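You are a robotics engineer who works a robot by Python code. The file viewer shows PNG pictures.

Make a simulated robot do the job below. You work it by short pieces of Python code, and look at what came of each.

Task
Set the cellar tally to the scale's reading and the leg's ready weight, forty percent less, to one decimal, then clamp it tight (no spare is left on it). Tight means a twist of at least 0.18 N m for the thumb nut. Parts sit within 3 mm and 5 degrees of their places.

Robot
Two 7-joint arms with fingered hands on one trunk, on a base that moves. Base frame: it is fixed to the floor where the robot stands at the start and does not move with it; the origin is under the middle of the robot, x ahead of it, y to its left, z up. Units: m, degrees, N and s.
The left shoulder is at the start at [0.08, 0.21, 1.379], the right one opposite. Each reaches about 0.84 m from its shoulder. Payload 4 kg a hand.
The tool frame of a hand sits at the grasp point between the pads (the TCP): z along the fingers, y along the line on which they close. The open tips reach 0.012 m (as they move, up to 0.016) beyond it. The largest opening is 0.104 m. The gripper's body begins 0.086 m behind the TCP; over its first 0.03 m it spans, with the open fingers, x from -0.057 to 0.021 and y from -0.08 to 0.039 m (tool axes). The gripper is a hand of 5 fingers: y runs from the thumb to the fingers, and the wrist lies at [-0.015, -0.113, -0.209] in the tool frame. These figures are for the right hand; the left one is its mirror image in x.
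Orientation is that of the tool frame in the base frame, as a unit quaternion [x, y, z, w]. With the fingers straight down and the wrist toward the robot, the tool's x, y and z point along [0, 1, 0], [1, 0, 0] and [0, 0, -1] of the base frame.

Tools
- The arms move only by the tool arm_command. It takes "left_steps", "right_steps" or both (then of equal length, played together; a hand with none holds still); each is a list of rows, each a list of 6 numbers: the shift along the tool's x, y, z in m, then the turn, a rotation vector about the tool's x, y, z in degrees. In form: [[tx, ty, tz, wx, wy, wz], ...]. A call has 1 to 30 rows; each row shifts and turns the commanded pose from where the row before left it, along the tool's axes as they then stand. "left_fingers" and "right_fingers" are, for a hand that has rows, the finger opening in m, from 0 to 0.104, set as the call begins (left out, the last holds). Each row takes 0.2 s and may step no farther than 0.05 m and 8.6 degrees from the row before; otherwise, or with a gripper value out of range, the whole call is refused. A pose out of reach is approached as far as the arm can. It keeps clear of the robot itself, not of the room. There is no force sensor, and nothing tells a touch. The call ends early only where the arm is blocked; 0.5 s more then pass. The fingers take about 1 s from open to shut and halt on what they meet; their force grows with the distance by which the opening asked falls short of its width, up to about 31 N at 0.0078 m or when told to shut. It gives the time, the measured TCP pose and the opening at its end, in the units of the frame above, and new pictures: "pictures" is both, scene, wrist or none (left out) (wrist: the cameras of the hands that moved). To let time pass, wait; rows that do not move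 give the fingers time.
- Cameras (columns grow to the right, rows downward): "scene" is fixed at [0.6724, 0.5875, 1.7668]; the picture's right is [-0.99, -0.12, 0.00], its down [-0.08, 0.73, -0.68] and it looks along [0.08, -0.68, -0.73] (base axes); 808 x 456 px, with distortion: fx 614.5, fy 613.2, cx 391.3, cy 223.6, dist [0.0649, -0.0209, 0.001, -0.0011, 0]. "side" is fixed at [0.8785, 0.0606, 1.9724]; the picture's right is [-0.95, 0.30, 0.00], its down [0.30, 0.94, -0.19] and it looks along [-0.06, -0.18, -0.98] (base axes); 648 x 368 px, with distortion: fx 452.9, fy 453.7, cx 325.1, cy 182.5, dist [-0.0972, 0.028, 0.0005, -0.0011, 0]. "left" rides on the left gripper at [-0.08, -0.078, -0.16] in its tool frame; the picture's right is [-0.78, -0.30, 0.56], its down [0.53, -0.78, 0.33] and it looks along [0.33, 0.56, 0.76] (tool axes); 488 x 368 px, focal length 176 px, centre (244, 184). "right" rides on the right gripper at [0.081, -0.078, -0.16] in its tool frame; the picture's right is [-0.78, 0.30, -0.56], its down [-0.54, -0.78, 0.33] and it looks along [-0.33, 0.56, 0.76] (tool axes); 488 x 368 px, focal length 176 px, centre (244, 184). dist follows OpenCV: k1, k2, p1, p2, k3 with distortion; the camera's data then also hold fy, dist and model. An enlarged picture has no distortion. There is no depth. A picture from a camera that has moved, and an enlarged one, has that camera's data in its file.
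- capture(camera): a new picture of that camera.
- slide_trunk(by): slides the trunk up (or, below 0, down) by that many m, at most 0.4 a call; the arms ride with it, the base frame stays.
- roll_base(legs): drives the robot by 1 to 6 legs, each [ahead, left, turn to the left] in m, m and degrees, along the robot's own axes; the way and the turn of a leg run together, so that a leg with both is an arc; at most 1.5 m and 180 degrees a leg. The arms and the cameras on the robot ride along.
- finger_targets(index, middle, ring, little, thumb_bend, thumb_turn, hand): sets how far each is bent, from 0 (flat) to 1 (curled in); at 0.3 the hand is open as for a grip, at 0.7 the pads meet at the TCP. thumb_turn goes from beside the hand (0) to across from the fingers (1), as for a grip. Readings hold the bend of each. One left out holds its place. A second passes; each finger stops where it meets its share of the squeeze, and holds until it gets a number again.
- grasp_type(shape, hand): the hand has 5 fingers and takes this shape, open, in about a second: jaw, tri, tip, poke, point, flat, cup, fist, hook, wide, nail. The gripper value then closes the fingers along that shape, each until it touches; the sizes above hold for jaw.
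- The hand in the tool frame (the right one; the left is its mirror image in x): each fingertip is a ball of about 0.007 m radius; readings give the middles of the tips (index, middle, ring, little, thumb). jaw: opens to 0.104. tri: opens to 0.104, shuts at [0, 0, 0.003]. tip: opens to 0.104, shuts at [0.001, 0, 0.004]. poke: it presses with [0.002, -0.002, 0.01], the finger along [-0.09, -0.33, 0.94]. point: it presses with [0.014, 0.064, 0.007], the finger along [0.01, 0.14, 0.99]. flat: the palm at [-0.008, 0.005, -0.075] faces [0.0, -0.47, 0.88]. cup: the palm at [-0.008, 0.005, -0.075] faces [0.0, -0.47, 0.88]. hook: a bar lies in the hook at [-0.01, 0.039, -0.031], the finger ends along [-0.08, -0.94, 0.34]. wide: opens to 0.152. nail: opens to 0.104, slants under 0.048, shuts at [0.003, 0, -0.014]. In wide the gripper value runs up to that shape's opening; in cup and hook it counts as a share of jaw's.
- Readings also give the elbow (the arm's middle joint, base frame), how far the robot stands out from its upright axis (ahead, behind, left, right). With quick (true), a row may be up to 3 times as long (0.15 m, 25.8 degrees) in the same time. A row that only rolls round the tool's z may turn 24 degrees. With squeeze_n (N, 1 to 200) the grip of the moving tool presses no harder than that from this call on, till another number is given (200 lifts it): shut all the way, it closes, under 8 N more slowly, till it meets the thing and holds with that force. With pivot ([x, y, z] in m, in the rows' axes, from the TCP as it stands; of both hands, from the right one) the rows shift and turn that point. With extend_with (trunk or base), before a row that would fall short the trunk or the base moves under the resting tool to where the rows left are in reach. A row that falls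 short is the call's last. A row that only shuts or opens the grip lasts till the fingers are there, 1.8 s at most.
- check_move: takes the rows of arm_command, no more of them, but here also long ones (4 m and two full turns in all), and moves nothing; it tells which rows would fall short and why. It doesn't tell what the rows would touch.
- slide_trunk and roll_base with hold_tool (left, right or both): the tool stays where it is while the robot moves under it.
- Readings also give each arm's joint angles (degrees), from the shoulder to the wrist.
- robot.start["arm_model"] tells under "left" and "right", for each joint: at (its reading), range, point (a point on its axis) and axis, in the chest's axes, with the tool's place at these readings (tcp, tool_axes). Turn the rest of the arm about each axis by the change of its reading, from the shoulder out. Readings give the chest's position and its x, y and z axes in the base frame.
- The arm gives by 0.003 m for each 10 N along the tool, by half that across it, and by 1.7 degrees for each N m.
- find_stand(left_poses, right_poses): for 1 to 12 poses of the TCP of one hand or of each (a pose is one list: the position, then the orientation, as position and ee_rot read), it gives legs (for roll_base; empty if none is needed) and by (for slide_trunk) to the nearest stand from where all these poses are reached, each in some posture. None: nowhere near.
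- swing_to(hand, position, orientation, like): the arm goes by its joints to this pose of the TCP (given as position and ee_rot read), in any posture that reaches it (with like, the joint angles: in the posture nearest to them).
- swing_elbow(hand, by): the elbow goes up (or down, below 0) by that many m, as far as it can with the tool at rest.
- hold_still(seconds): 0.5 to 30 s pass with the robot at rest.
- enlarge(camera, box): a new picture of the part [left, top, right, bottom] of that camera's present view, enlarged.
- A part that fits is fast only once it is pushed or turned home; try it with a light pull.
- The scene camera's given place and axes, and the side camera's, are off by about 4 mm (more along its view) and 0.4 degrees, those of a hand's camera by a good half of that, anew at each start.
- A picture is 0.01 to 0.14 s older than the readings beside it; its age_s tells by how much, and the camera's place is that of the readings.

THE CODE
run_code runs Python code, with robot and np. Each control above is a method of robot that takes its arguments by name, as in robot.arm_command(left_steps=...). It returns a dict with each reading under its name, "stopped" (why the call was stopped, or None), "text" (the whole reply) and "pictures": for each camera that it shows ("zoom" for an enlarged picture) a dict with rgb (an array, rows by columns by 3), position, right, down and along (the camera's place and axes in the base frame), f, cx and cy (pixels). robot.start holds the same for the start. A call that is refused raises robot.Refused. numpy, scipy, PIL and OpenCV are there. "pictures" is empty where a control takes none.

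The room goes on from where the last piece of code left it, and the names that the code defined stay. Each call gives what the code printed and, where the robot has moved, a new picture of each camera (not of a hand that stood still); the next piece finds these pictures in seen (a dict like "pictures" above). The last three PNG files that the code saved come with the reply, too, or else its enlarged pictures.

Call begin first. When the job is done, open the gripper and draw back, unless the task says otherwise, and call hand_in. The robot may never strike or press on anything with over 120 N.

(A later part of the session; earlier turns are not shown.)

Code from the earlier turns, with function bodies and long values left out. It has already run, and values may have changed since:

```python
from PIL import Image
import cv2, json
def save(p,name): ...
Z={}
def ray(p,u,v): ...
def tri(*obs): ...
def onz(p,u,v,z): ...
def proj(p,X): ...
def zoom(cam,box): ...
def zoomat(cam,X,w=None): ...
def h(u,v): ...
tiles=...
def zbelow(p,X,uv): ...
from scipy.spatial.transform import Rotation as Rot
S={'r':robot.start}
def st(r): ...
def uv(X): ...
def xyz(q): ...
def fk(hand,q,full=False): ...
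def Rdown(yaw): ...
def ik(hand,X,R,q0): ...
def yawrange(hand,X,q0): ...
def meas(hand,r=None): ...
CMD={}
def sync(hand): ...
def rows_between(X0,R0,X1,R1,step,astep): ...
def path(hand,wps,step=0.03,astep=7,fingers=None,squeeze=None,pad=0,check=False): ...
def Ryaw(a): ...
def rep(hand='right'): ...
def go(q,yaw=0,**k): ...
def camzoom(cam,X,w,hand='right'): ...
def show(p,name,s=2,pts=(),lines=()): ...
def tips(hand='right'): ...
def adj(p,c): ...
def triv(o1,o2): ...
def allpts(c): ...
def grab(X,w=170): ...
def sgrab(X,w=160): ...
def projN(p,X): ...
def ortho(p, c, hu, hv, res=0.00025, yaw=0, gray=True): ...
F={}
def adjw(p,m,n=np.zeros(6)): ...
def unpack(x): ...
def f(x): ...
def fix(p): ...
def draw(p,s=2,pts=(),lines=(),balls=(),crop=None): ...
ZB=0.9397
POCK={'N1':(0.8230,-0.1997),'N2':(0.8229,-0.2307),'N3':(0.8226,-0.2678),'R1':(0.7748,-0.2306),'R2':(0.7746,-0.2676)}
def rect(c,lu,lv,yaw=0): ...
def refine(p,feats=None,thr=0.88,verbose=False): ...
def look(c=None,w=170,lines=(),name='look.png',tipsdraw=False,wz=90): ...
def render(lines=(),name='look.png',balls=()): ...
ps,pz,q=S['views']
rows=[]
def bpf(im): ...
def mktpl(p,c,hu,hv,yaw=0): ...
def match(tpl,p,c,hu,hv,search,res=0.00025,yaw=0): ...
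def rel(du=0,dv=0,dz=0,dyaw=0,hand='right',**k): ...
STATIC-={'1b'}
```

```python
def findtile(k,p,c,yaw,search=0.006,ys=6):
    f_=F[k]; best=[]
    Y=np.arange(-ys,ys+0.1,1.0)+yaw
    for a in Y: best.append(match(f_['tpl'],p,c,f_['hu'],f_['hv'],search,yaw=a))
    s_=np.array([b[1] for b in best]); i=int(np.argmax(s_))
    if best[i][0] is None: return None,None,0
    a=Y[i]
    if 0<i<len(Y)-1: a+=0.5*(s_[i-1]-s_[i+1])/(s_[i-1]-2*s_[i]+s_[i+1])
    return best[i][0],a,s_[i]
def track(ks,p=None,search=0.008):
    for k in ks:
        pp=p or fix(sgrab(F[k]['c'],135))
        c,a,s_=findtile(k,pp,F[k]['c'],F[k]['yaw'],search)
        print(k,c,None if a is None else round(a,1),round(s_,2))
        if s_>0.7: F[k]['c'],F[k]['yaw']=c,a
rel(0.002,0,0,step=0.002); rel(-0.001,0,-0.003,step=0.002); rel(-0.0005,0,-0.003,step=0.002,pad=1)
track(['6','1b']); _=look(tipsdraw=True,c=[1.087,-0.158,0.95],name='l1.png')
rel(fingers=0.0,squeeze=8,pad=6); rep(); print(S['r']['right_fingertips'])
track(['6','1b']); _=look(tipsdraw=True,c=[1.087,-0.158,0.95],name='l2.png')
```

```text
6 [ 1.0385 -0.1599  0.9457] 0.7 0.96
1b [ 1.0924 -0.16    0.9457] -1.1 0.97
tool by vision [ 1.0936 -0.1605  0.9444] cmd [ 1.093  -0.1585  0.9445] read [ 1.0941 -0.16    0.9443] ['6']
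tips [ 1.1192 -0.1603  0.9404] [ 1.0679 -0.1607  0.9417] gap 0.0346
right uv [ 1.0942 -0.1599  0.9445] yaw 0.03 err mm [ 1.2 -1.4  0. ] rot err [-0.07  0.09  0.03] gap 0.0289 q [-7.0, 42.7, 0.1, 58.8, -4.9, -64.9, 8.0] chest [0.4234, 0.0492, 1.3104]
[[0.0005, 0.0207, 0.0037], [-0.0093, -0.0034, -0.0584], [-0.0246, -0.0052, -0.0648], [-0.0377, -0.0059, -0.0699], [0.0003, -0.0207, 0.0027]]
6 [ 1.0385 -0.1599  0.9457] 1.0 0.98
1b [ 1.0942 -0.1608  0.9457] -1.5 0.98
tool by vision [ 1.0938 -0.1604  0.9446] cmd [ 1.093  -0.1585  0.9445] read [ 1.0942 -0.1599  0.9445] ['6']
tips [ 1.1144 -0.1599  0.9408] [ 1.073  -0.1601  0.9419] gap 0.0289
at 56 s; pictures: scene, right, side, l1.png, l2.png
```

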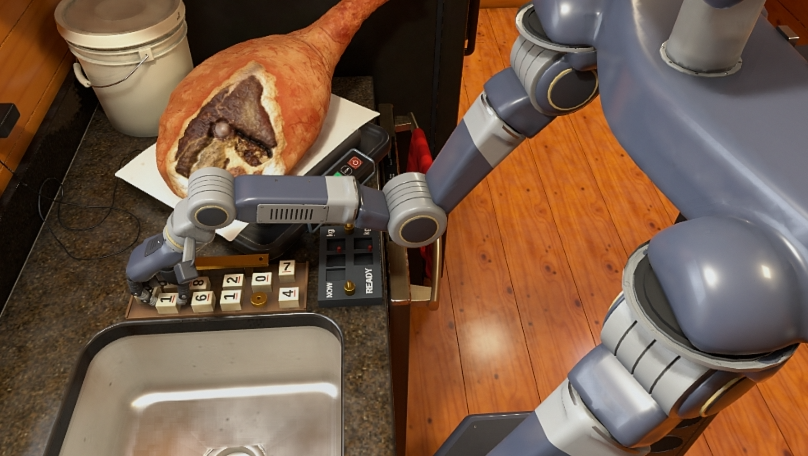

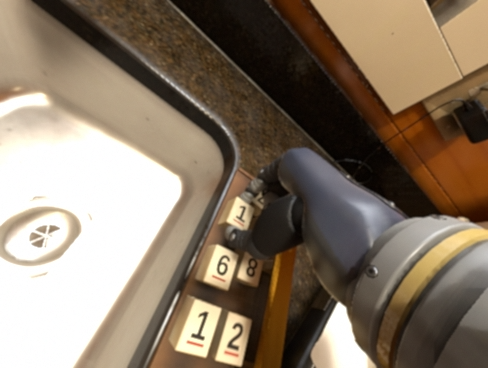

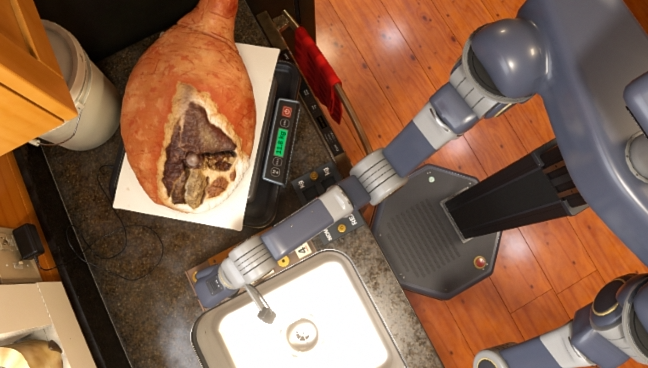

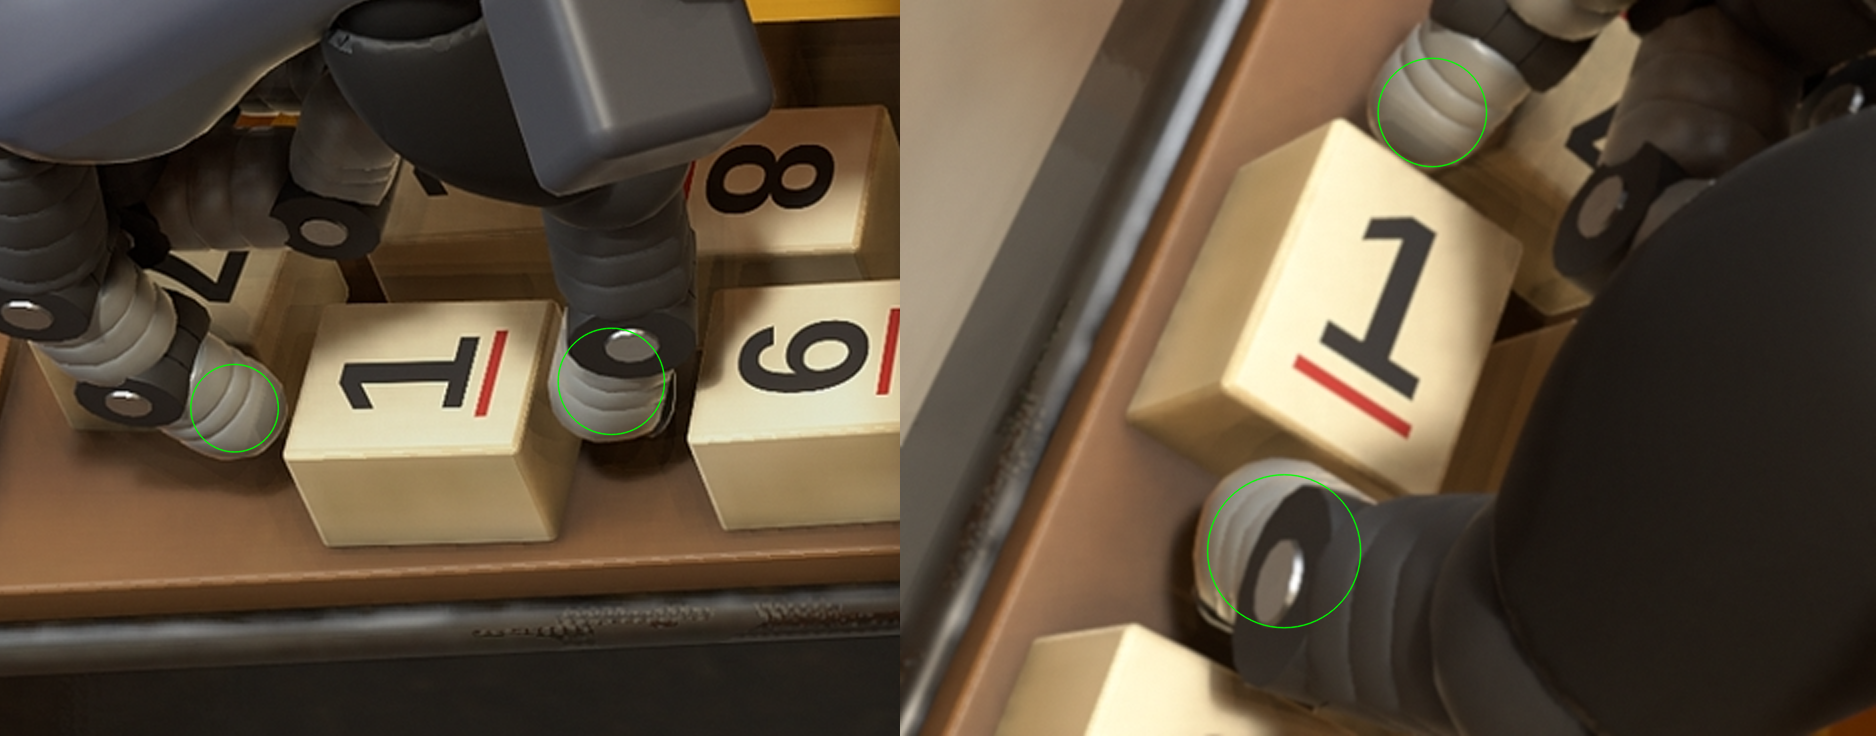

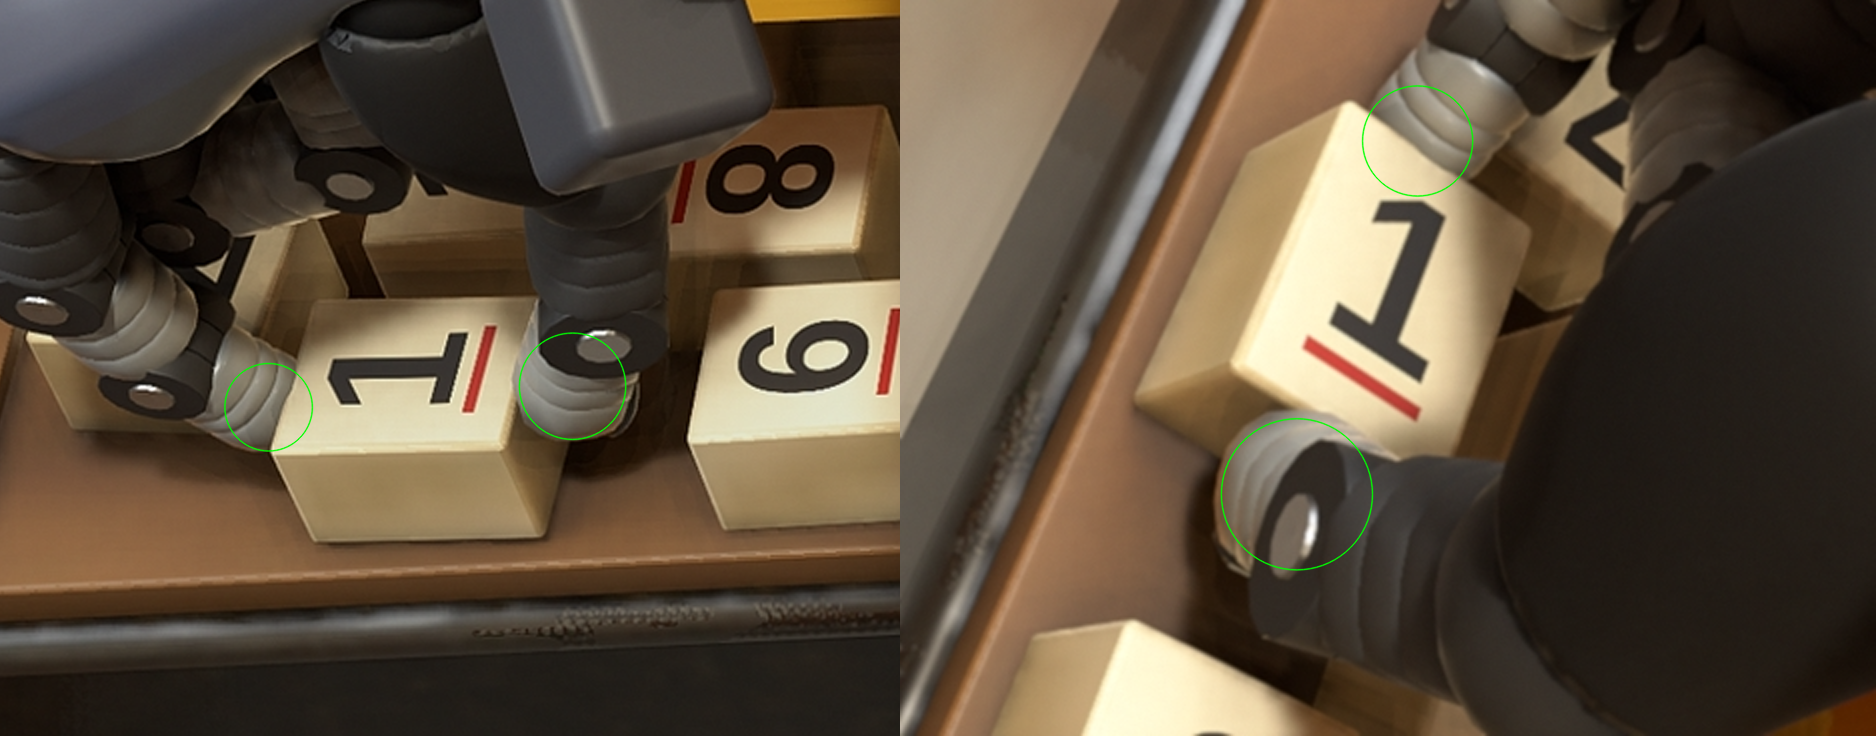

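```python
def held(k,yaw=0,name='look.png',pk=None,dz=0.001):
    X,R=meas('right'); c=uv(X)+[0,0,dz]
    ps,pz,q=look(c=c+[0,0,-0.008],name=name)
    for it in range(3):
        c1,a1,s1=findtile(k,ps,c,yaw); c2,a2,s2=findtile(k,pz,c,yaw)
        if c1 is None or c2 is None: print('lost',c1,c2); return None
        Xc,e=tri((ps,*proj(ps,xyz(c1))),(pz,*proj(pz,xyz(c2)))); c=uv(Xc)
    print('tile top',c,'miss mm',round(e[0]*2000,2),'yaw',round(a1,2),round(a2,2),'score',round(s1,2),round(s2,2),'rel tool',c-uv(q['tool'][0]))
    a=(a1+a2)/2; S['tile']=(c,a)
    lu,lv=(0.026,0.0318) if k=='7near' else (0.0318,0.026)
    L=[rect(c,lu,lv,a),rect(c-[0,0,0.0207],lu,lv,a)]
    if pk: print('to pocket mm',((np.array(POCK[pk])-c[:2])*1000).round(2),'bottom above board',round((c[2]-0.0207-ZB)*1000,1))
    render(L,name); return c,a
rel(0,0,0.015,step=0.005); rel(0,0,0.04,step=0.015)
go([0.823,-0.229,1.0],1.0,step=0.025); go([0.823,-0.229,0.966],1.0,step=0.012,pad=1); rep()
held('1b',pk='N2')
```

```text
right uv [ 0.8225 -0.2294  0.9667] yaw 1.08 err mm [-0.5 -0.4  0.7] rot err [0.01 0.16 0.08] gap 0.0282 q [-0.9, -5.1, 4.0, 124.3, 2.5, -82.4, -2.9] chest [0.422, 0.0484, 1.3101]
tool by vision [ 0.8225 -0.2295  0.9671] cmd [ 0.823 -0.229  0.966] read [ 0.8225 -0.2294  0.9667] ['W', 'NO', 'DY', 'RE']
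tips [ 0.8432 -0.2286  0.9633] [ 0.8018 -0.2296  0.9644] gap 0.0282
tile top [ 0.8225 -0.2303  0.9684] miss mm 0.08 yaw 0.16 0.24 score 0.97 0.95 rel tool [ 0.     -0.0008  0.0013]
to pocket mm [ 0.39 -0.44] bottom above board 8.0
at 62 s; pictures: scene, right, side, look.png
```

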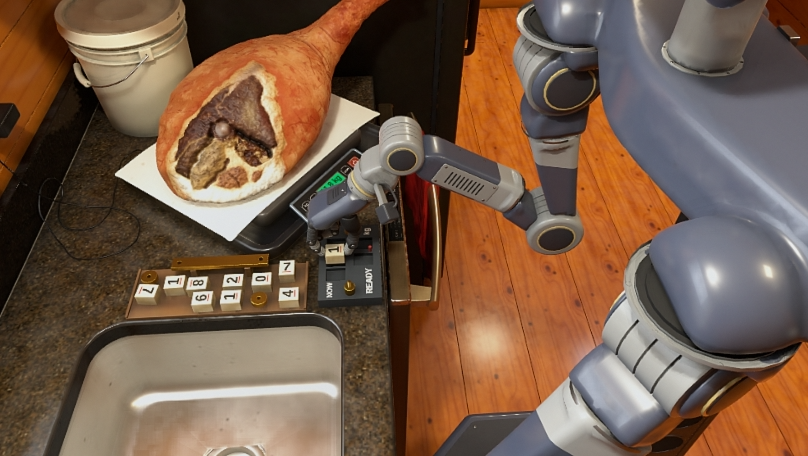

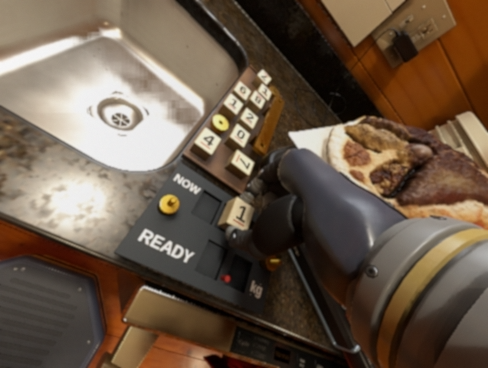

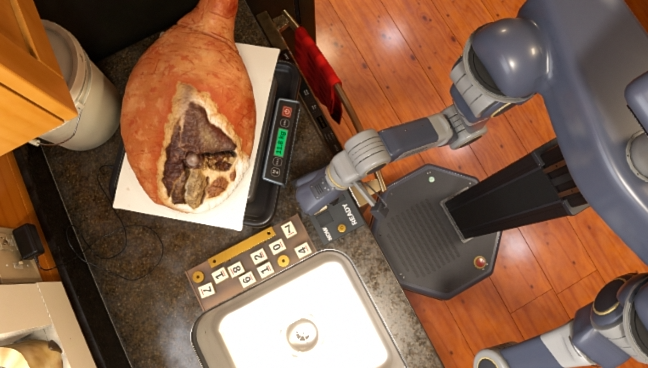

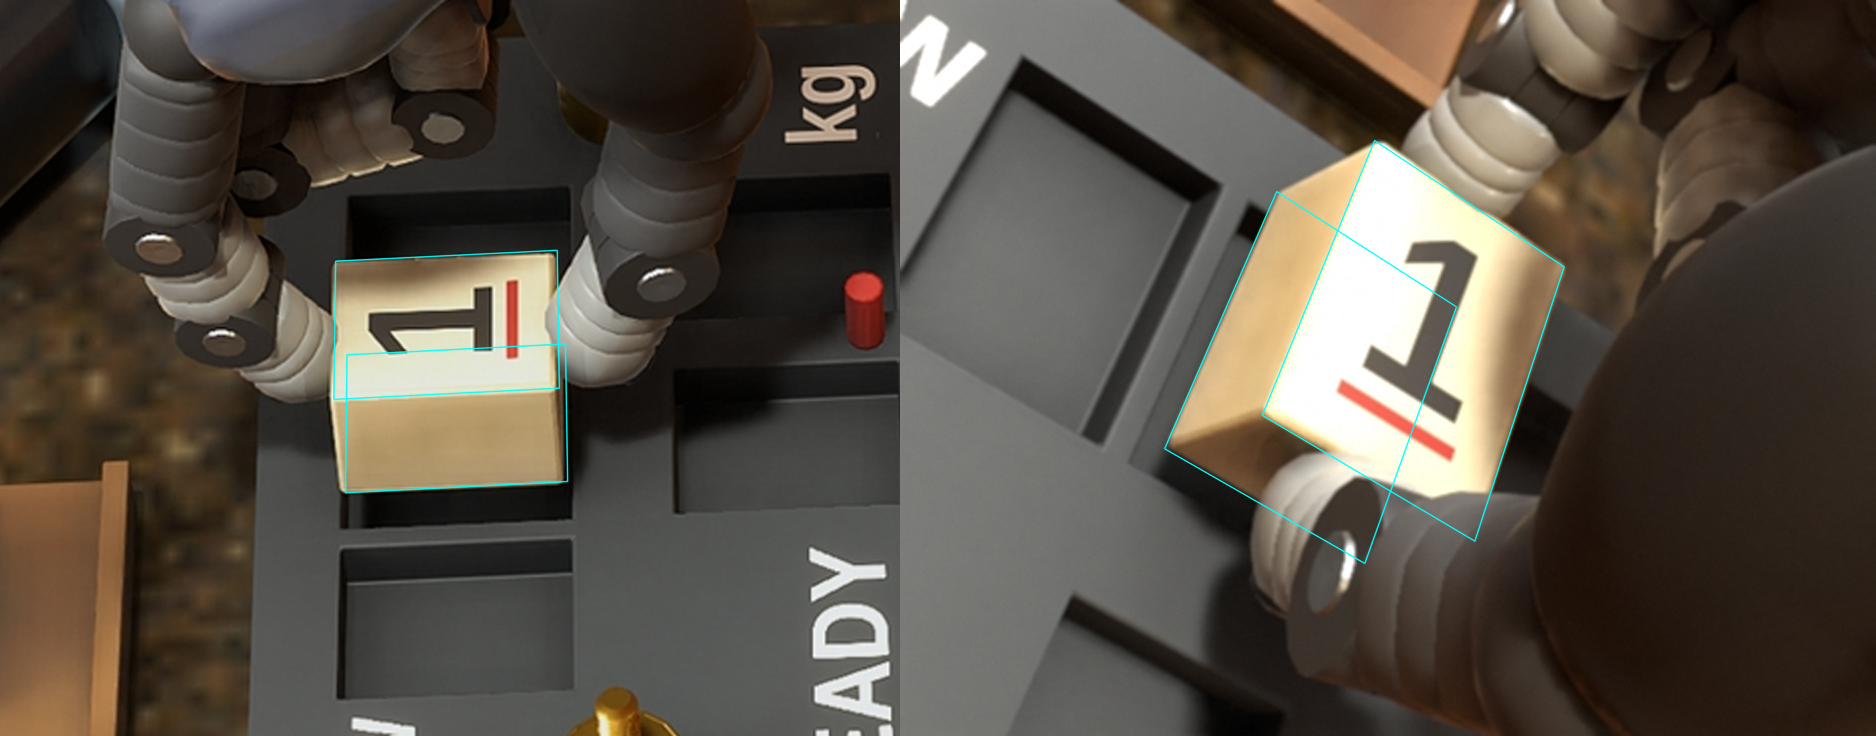

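```python
rel(0.0002,-0.0004,-0.0065,-0.4,step=0.004,pad=2); c,a=held('1b',pk='N2',name='l1.png')
d=np.array(POCK['N2'])-c[:2]
if np.abs(d).max()<0.0015:
    rel(d[0]-0.0002,d[1],0,pad=1); rel(0,0,-0.005,step=0.0015,pad=2); held('1b',pk='N2',name='l2.png'); rep()
```

```text
tool by vision [ 0.8243 -0.229   0.9595] cmd [ 0.8232 -0.2294  0.9595] read [ 0.8248 -0.2294  0.9598] ['W', 'NO', 'DY', 'RE']
tips [ 0.845  -0.2281  0.9557] [ 0.8036 -0.229   0.9568] gap 0.0282
tile top [ 0.8235 -0.2306  0.9614] miss mm 0.16 yaw 0.23 0.22 score 0.97 0.95 rel tool [-0.0008 -0.0016  0.0019]
to pocket mm [-0.65 -0.11] bottom above board 1.0
tool by vision [ 0.8229 -0.2299  0.9541] cmd [ 0.8224 -0.2295  0.9545] read [ 0.8224 -0.2303  0.9546] ['W', 'NO', 'DY', 'RE']
tips [ 0.8435 -0.229   0.9503] [ 0.8022 -0.2299  0.9514] gap 0.0281
tile top [ 0.8223 -0.2303  0.9566] miss mm 0.05 yaw 0.14 0.18 score 0.98 0.97 rel tool [-0.0006 -0.0004  0.0025]
to pocket mm [ 0.6  -0.45] bottom above board -3.8
right uv [ 0.8224 -0.2303  0.9546] yaw 0.92 err mm [ 0.1 -0.8  0.1] rot err [0.01 0.16 0.32] gap 0.0281 q [-0.9, -6.7, 3.9, 123.0, 2.5, -79.4, -2.9] chest [0.4219, 0.0484, 1.3101]
at 65 s; pictures: scene, right, side, l1.png, l2.png
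```

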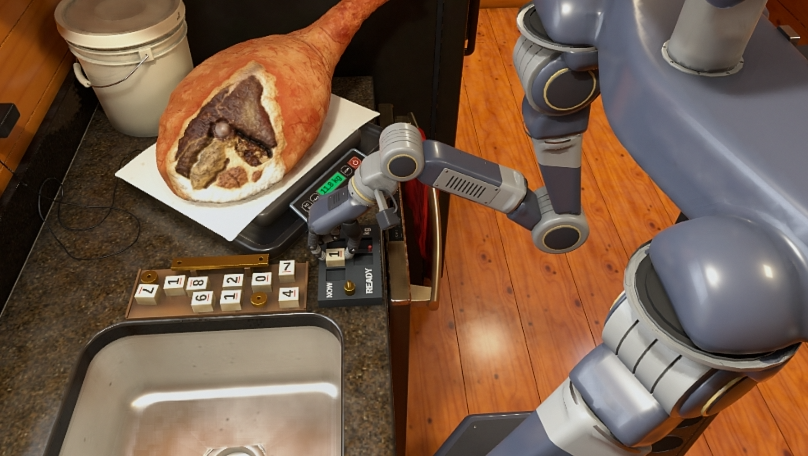

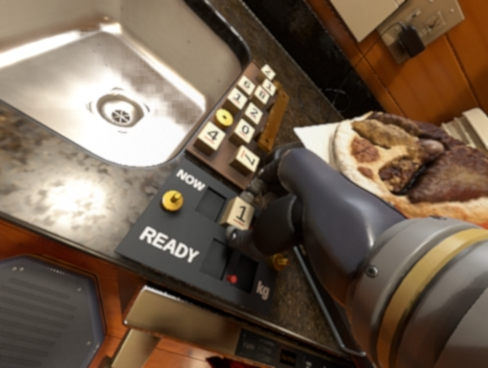

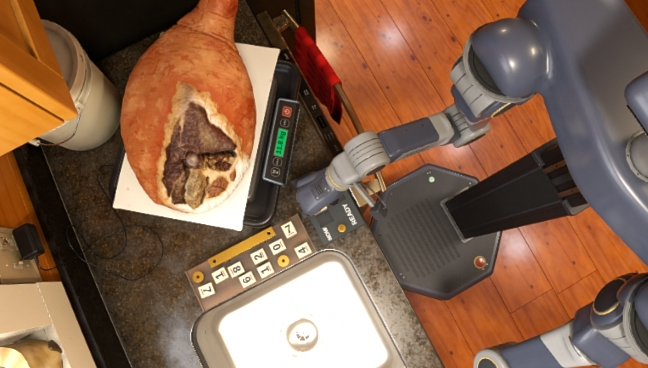

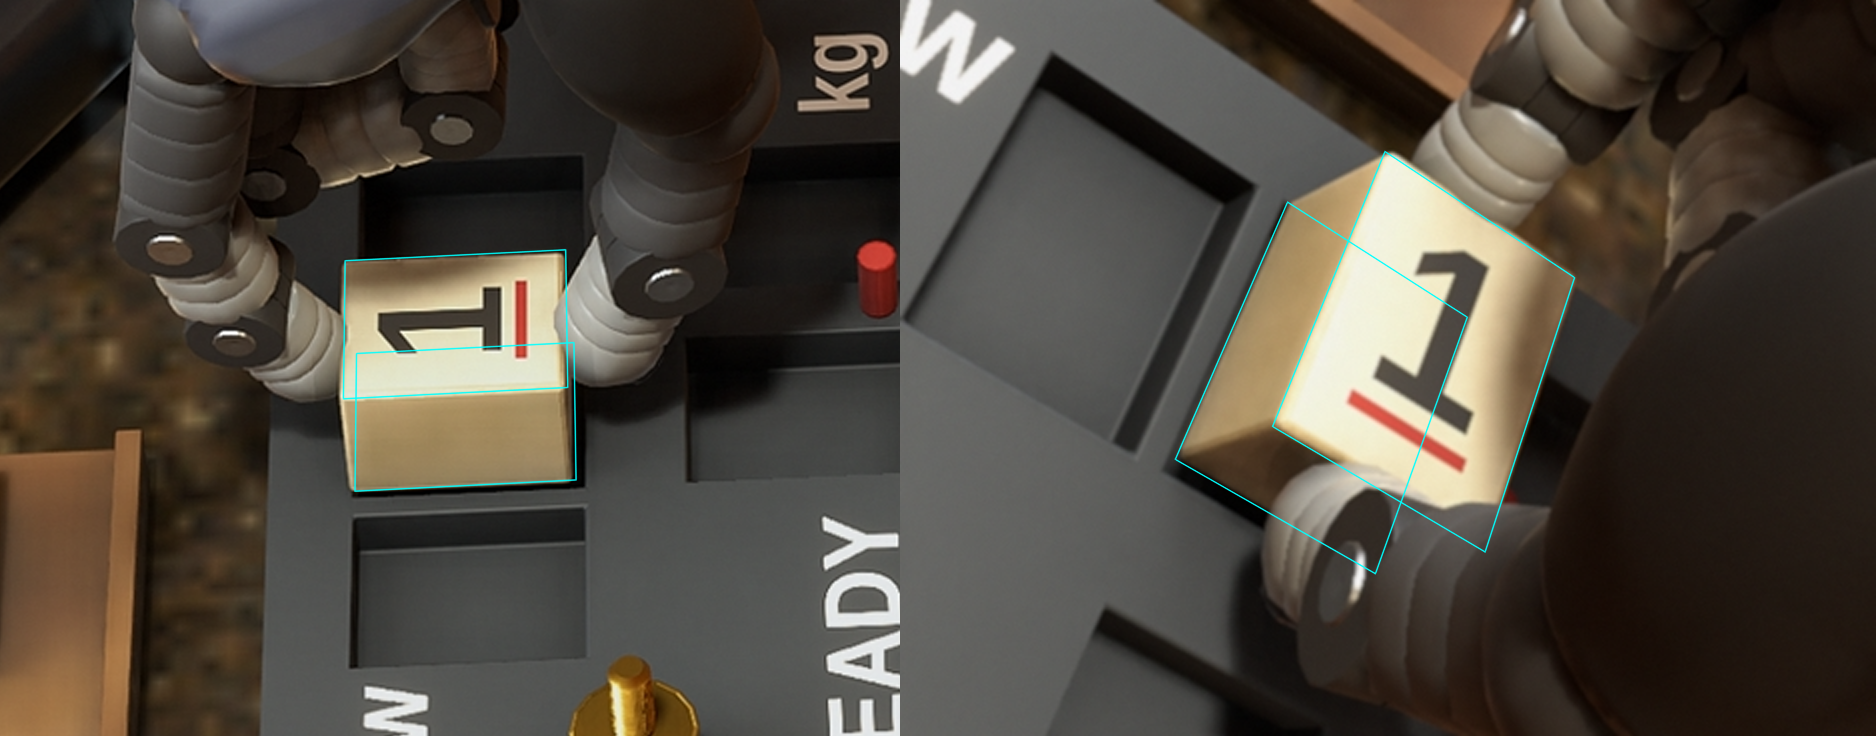

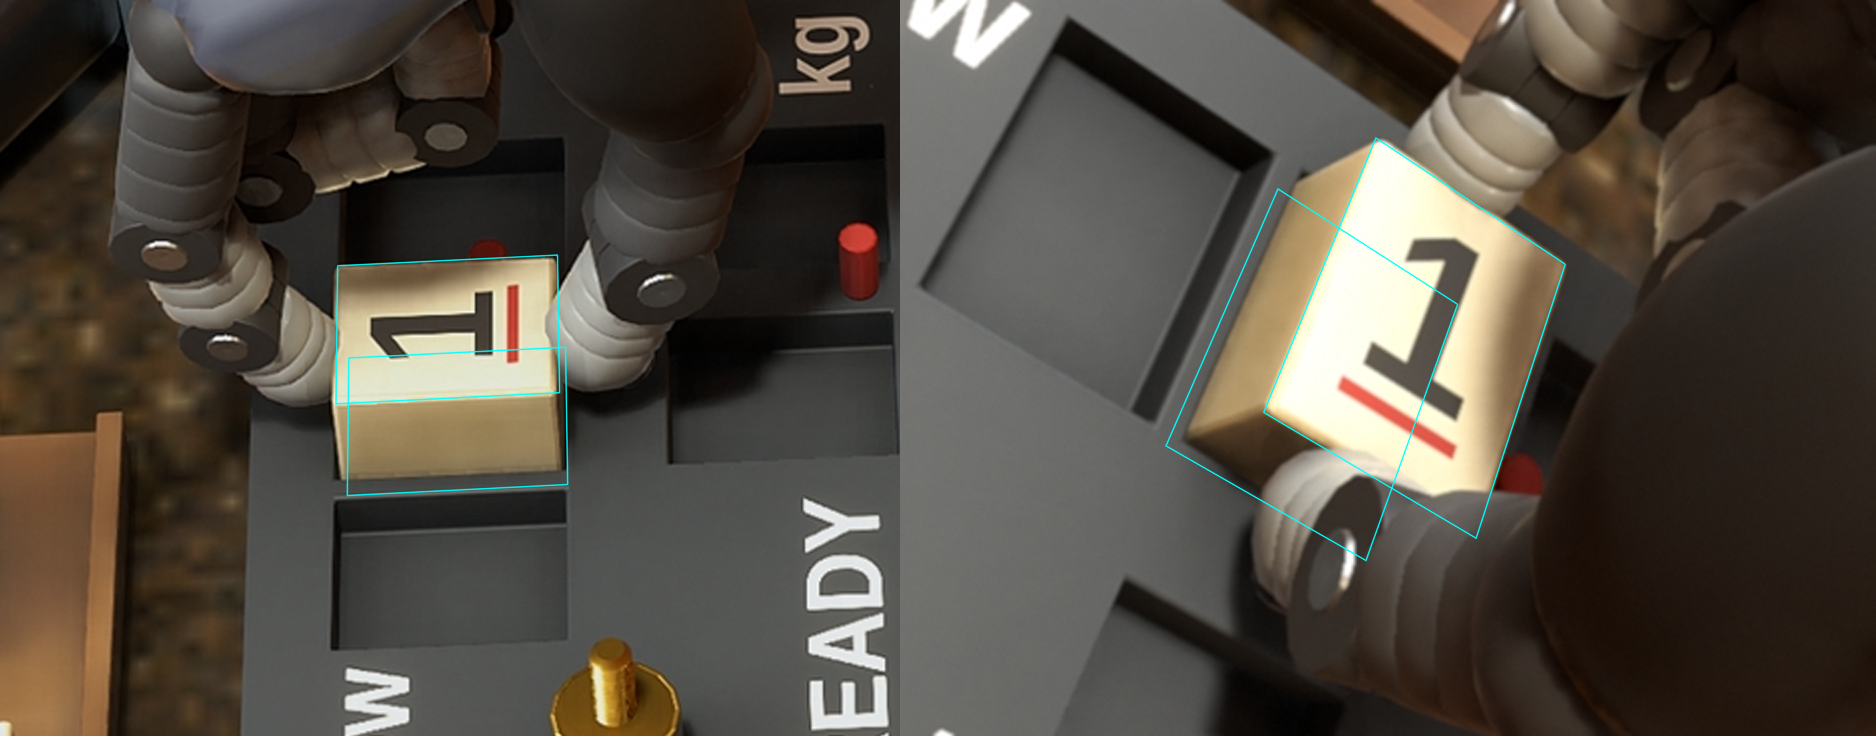

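```python
rel(0.0002,-0.0002,-0.003,step=0.0015,pad=1); rel(fingers=0.037,pad=4); rep()
c,a=held('1b',pk='N2',name='l1.png',dz=0.0015)
rel(0,0,0.015,step=0.005); rel(0,0,0.04,step=0.02)
go([1.089,-0.19,1.0],0,step=0.03,fingers=0.038,pad=1)
track(['1a','8','6','7far'])
```

```text
right uv [ 0.8234 -0.2292  0.952 ] yaw 0.92 err mm [0.9 0.5 0.5] rot err [0.01 0.16 0.32] gap 0.0365 q [-0.8, -6.9, 4.0, 122.4, 2.6, -78.7, -3.1] chest [0.4219, 0.0484, 1.3101]
tool by vision [ 0.8235 -0.2282  0.9506] cmd [ 0.8226 -0.2297  0.9515] read [ 0.8234 -0.2292  0.952 ] ['W', 'NO', 'DY', 'RE']
tips [ 0.8486 -0.2278  0.9469] [ 0.7977 -0.2298  0.947 ] gap 0.0365
tile top [ 0.8229 -0.231   0.9536] miss mm 0.11 yaw 0.39 0.14 score 0.98 0.97 rel tool [-0.0006 -0.0028  0.003 ]
to pocket mm [0.01 0.3 ] bottom above board -6.8
1a [ 1.0892 -0.1964  0.9457] 0.9 0.97
8 [ 1.0516 -0.1912  0.9457] -0.4 0.98
6 [ 1.0385 -0.1599  0.9457] 1.1 0.99
7far [ 1.1306 -0.1809  0.9457] -5.5 0.98
at 72 s; pictures: scene, right, side, l1.png
```

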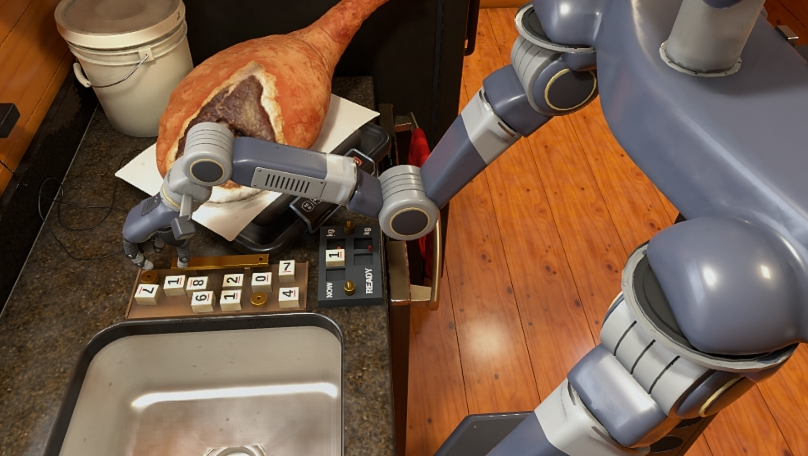

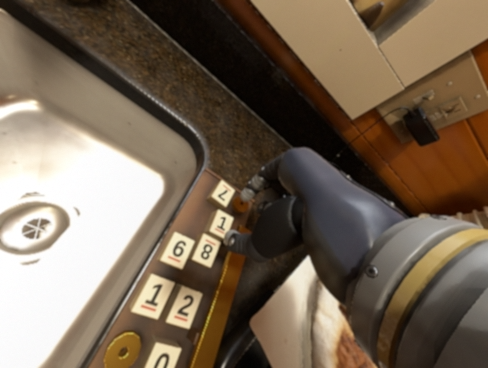

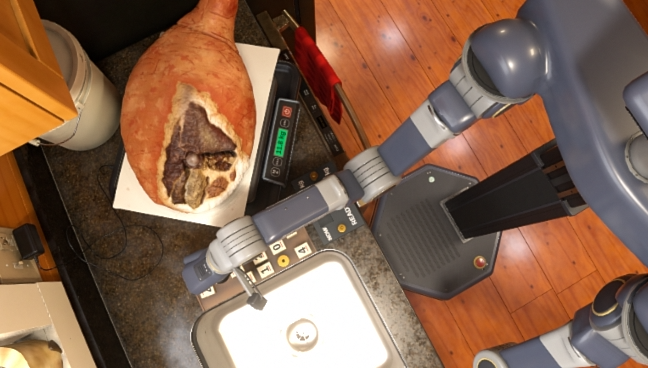

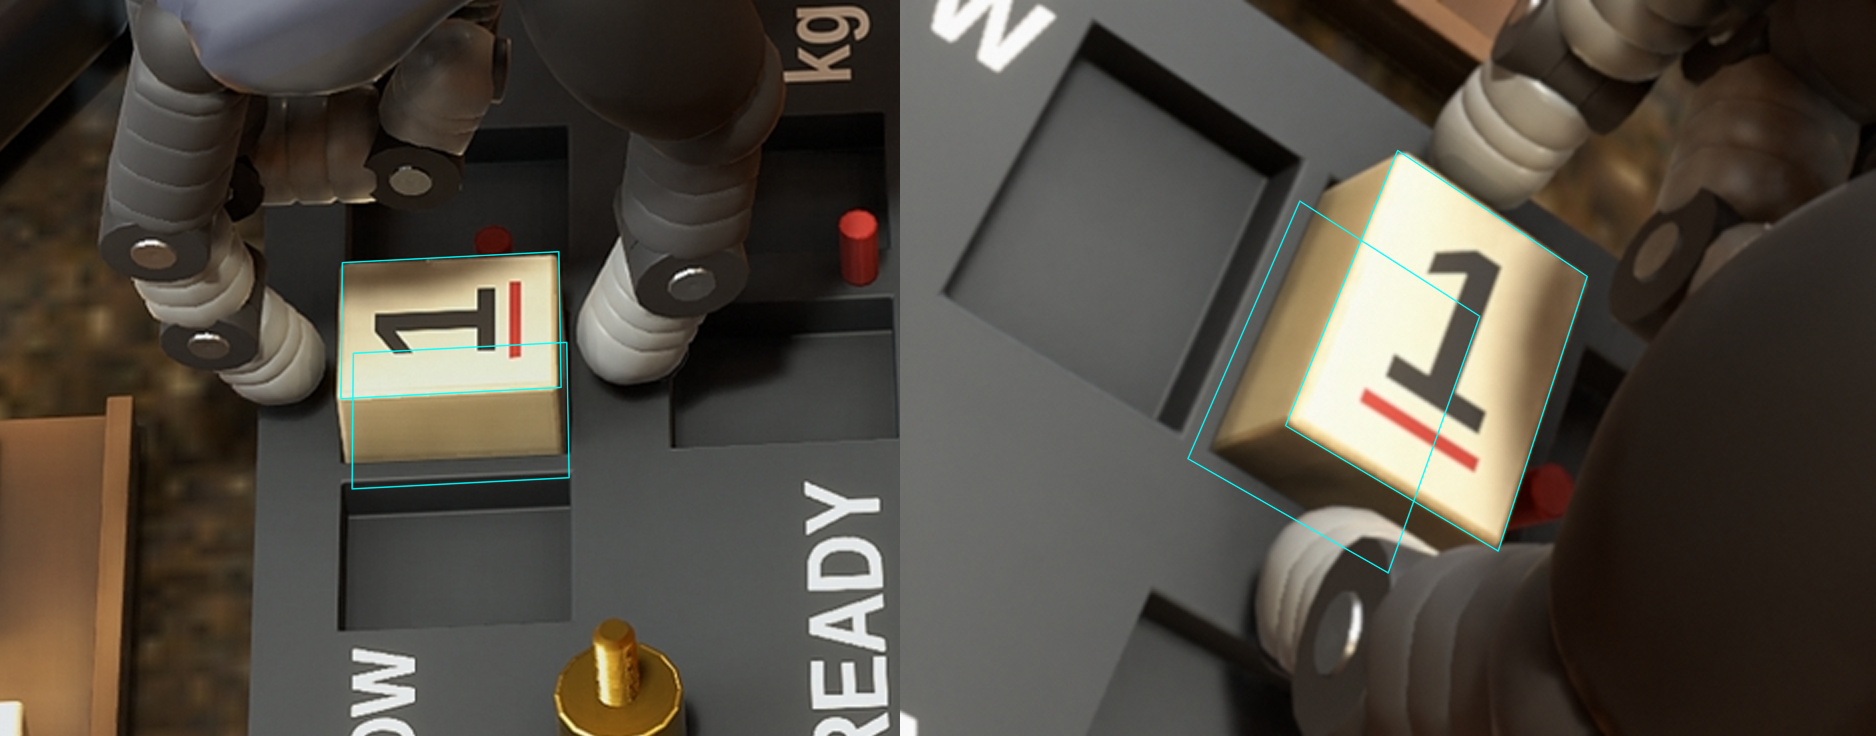

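```python
F['1b']['c'],F['1b']['yaw']=c,a; STATIC|={'1b'}; STATIC-={'1a'}
go([1.088,-0.199,0.963],0,step=0.015,fingers=0.005,pad=3)
ps,pz,q=look(tipsdraw=True,c=[1.089,-0.19,0.95],name='l1.png'); Xv=uv(q['tool'][0]); print(S['r']['right_fingertips'])
```

```text
tool by vision [ 1.0901 -0.1999  0.9608] cmd [ 1.088 -0.199  0.963] read [ 1.089  -0.2002  0.9607] ['7far', '8', '6']
tips [ 1.097  -0.1995  0.9582] [ 1.081  -0.2004  0.9587] gap 0.007
[[0.0004, 0.0069, 0.0026], [-0.0094, -0.0042, -0.047], [-0.0244, -0.0072, -0.0558], [-0.0356, -0.0084, -0.0622], [-0.0005, -0.0091, 0.0022]]
at 73 s; pictures: scene, right, side, l1.png
```

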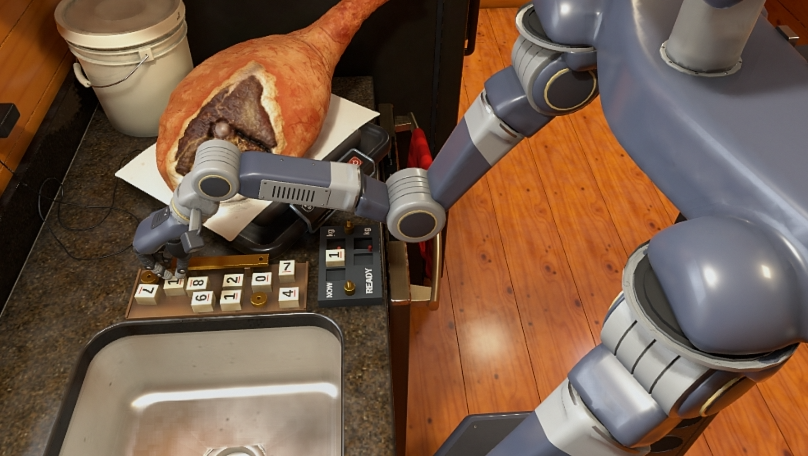

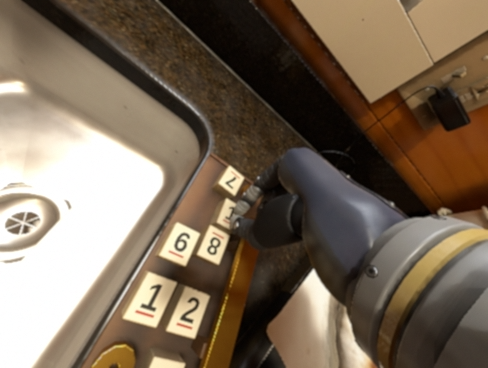

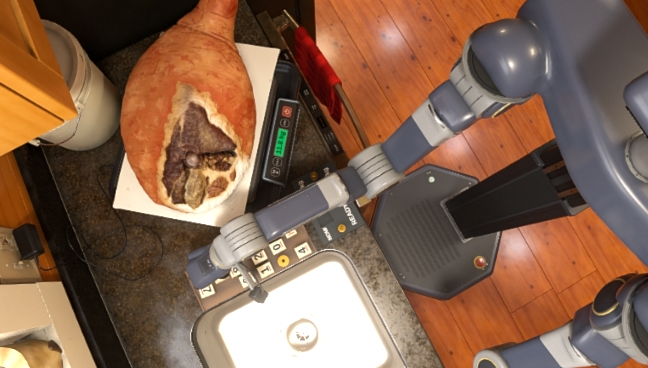

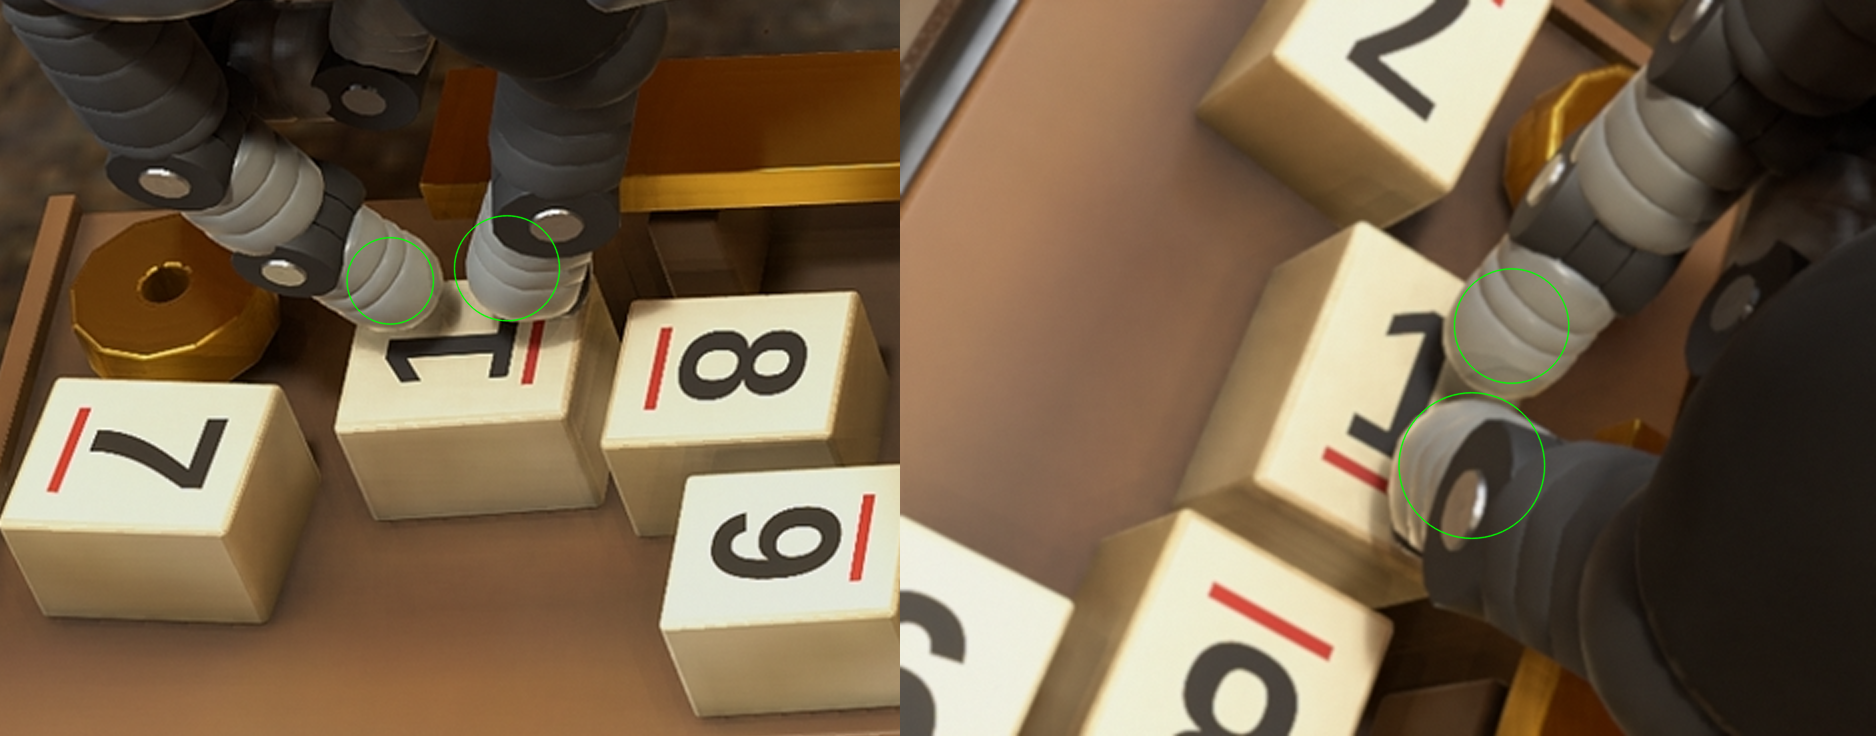

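```python
rel(0.0005,0,-0.0065,step=0.002,pad=1); rep()
rel(0.001,0.010,0,step=0.002,pad=1); rep()
ps,pz,q=look(tipsdraw=True,c=[1.089,-0.18,0.95],name='l1.png')
```

```text
right uv [ 1.0897 -0.1991  0.9578] yaw -0.13 err mm [ 1.2 -0.1  1.3] rot err [-0.15  0.18 -0.13] gap 0.0062 q [-3.0, 41.8, 1.4, 62.7, -2.5, -67.5, 2.4] chest [0.4234, 0.0497, 1.3092]
right uv [ 1.0902 -0.1884  0.9572] yaw -0.13 err mm [0.7 0.6 0.7] rot err [-0.15  0.18 -0.13] gap 0.0061 q [-4.1, 42.2, 1.1, 62.3, -3.2, -67.5, 3.8] chest [0.4237, 0.0497, 1.3091]
tool by vision [ 1.0909 -0.1894  0.9582] cmd [ 1.0895 -0.189   0.9565] read [ 1.0902 -0.1884  0.9572] ['7far', '8', '6']
tips [ 1.1008 -0.1887  0.9527] [ 1.0807 -0.1892  0.9562] gap 0.0061
at 77 s; pictures: scene, right, side, l1.png
```

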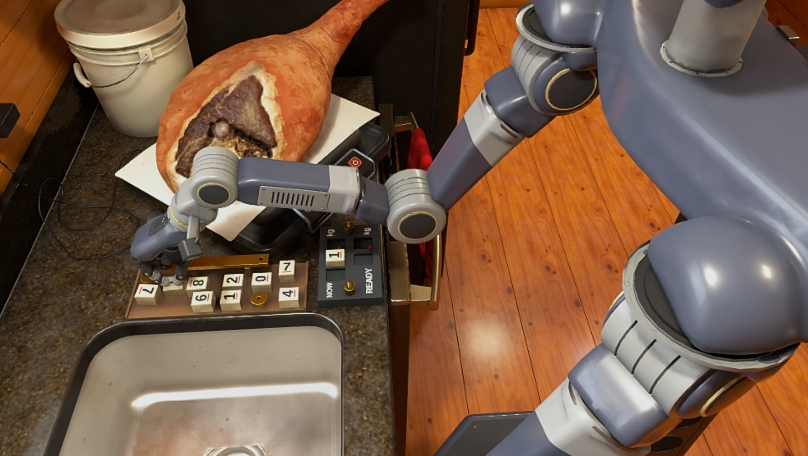

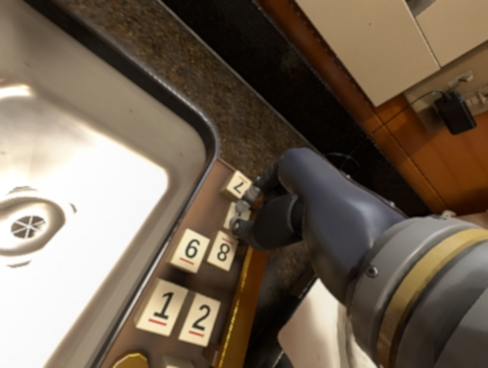

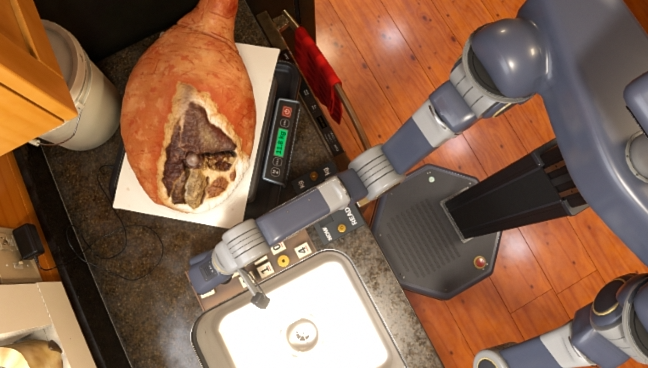

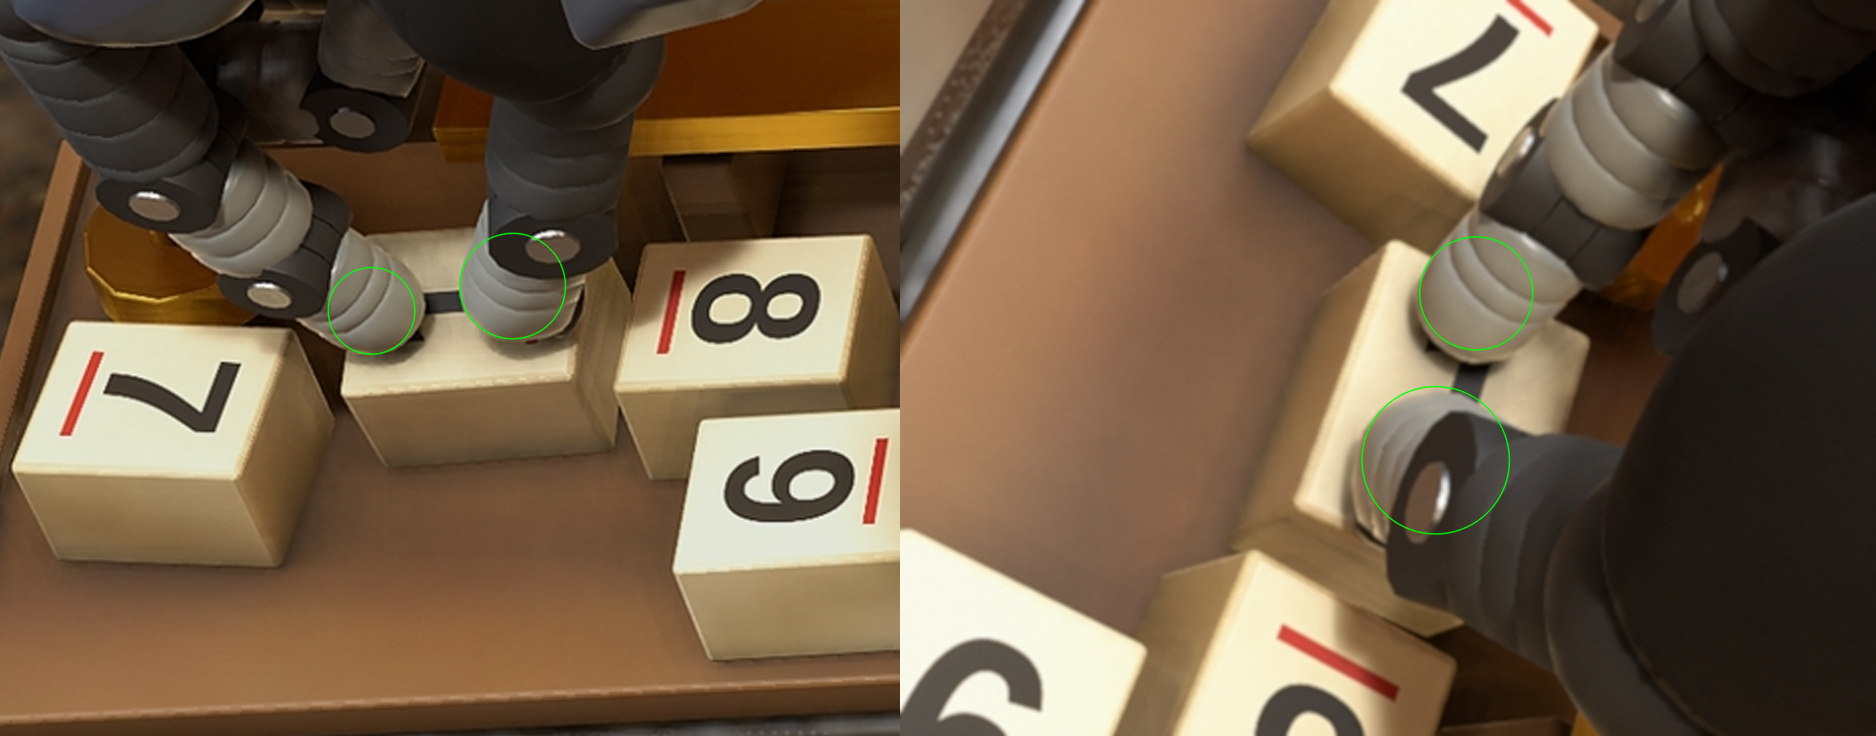

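```python
rel(0,0,0.003); rel(-0.001,-0.011,0,pad=1); rel(0,0,-0.0052,step=0.002,pad=2); rep(); print(S['r']['right_fingertips'])
rel(0.001,0.010,0,step=0.002,pad=1); rep(); print(S['r']['right_fingertips'])
ps,pz,q=look(tipsdraw=True,c=[1.089,-0.18,0.95],name='l1.png')
```

```text
right uv [ 1.0896 -0.1994  0.9555] yaw -0.06 err mm [1.1 0.6 1.2] rot err [-0.16  0.01 -0.06] gap 0.0092 q [-2.9, 41.8, 1.4, 62.6, -2.4, -67.2, 2.2] chest [0.4238, 0.0498, 1.3091]
[[0.0016, 0.0097, 0.0048], [-0.0094, -0.0042, -0.047], [-0.0251, -0.0065, -0.0547], [-0.0356, -0.0084, -0.0622], [0.0002, -0.0102, 0.002]]
right uv [ 1.0914 -0.19    0.9551] yaw 0.03 err mm [1.9 0.  0.8] rot err [-0.15  0.18  0.03] gap 0.0068 q [-4.0, 42.2, 1.1, 61.9, -3.1, -67.1, 3.7] chest [0.4234, 0.0497, 1.3091]
[[0.0024, 0.0064, 0.0033], [-0.0094, -0.0032, -0.0526], [-0.0248, -0.006, -0.0617], [-0.0359, -0.0083, -0.0665], [0.0004, -0.0071, 0.0022]]
tool by vision [ 1.0917 -0.1906  0.9547] cmd [ 1.0895 -0.19    0.9543] read [ 1.0914 -0.19    0.9551] ['7far', '8', '6']
tips [ 1.098  -0.1883  0.9514] [ 1.0845 -0.1902  0.9525] gap 0.0068
at 81 s; pictures: scene, side, l1.png
```

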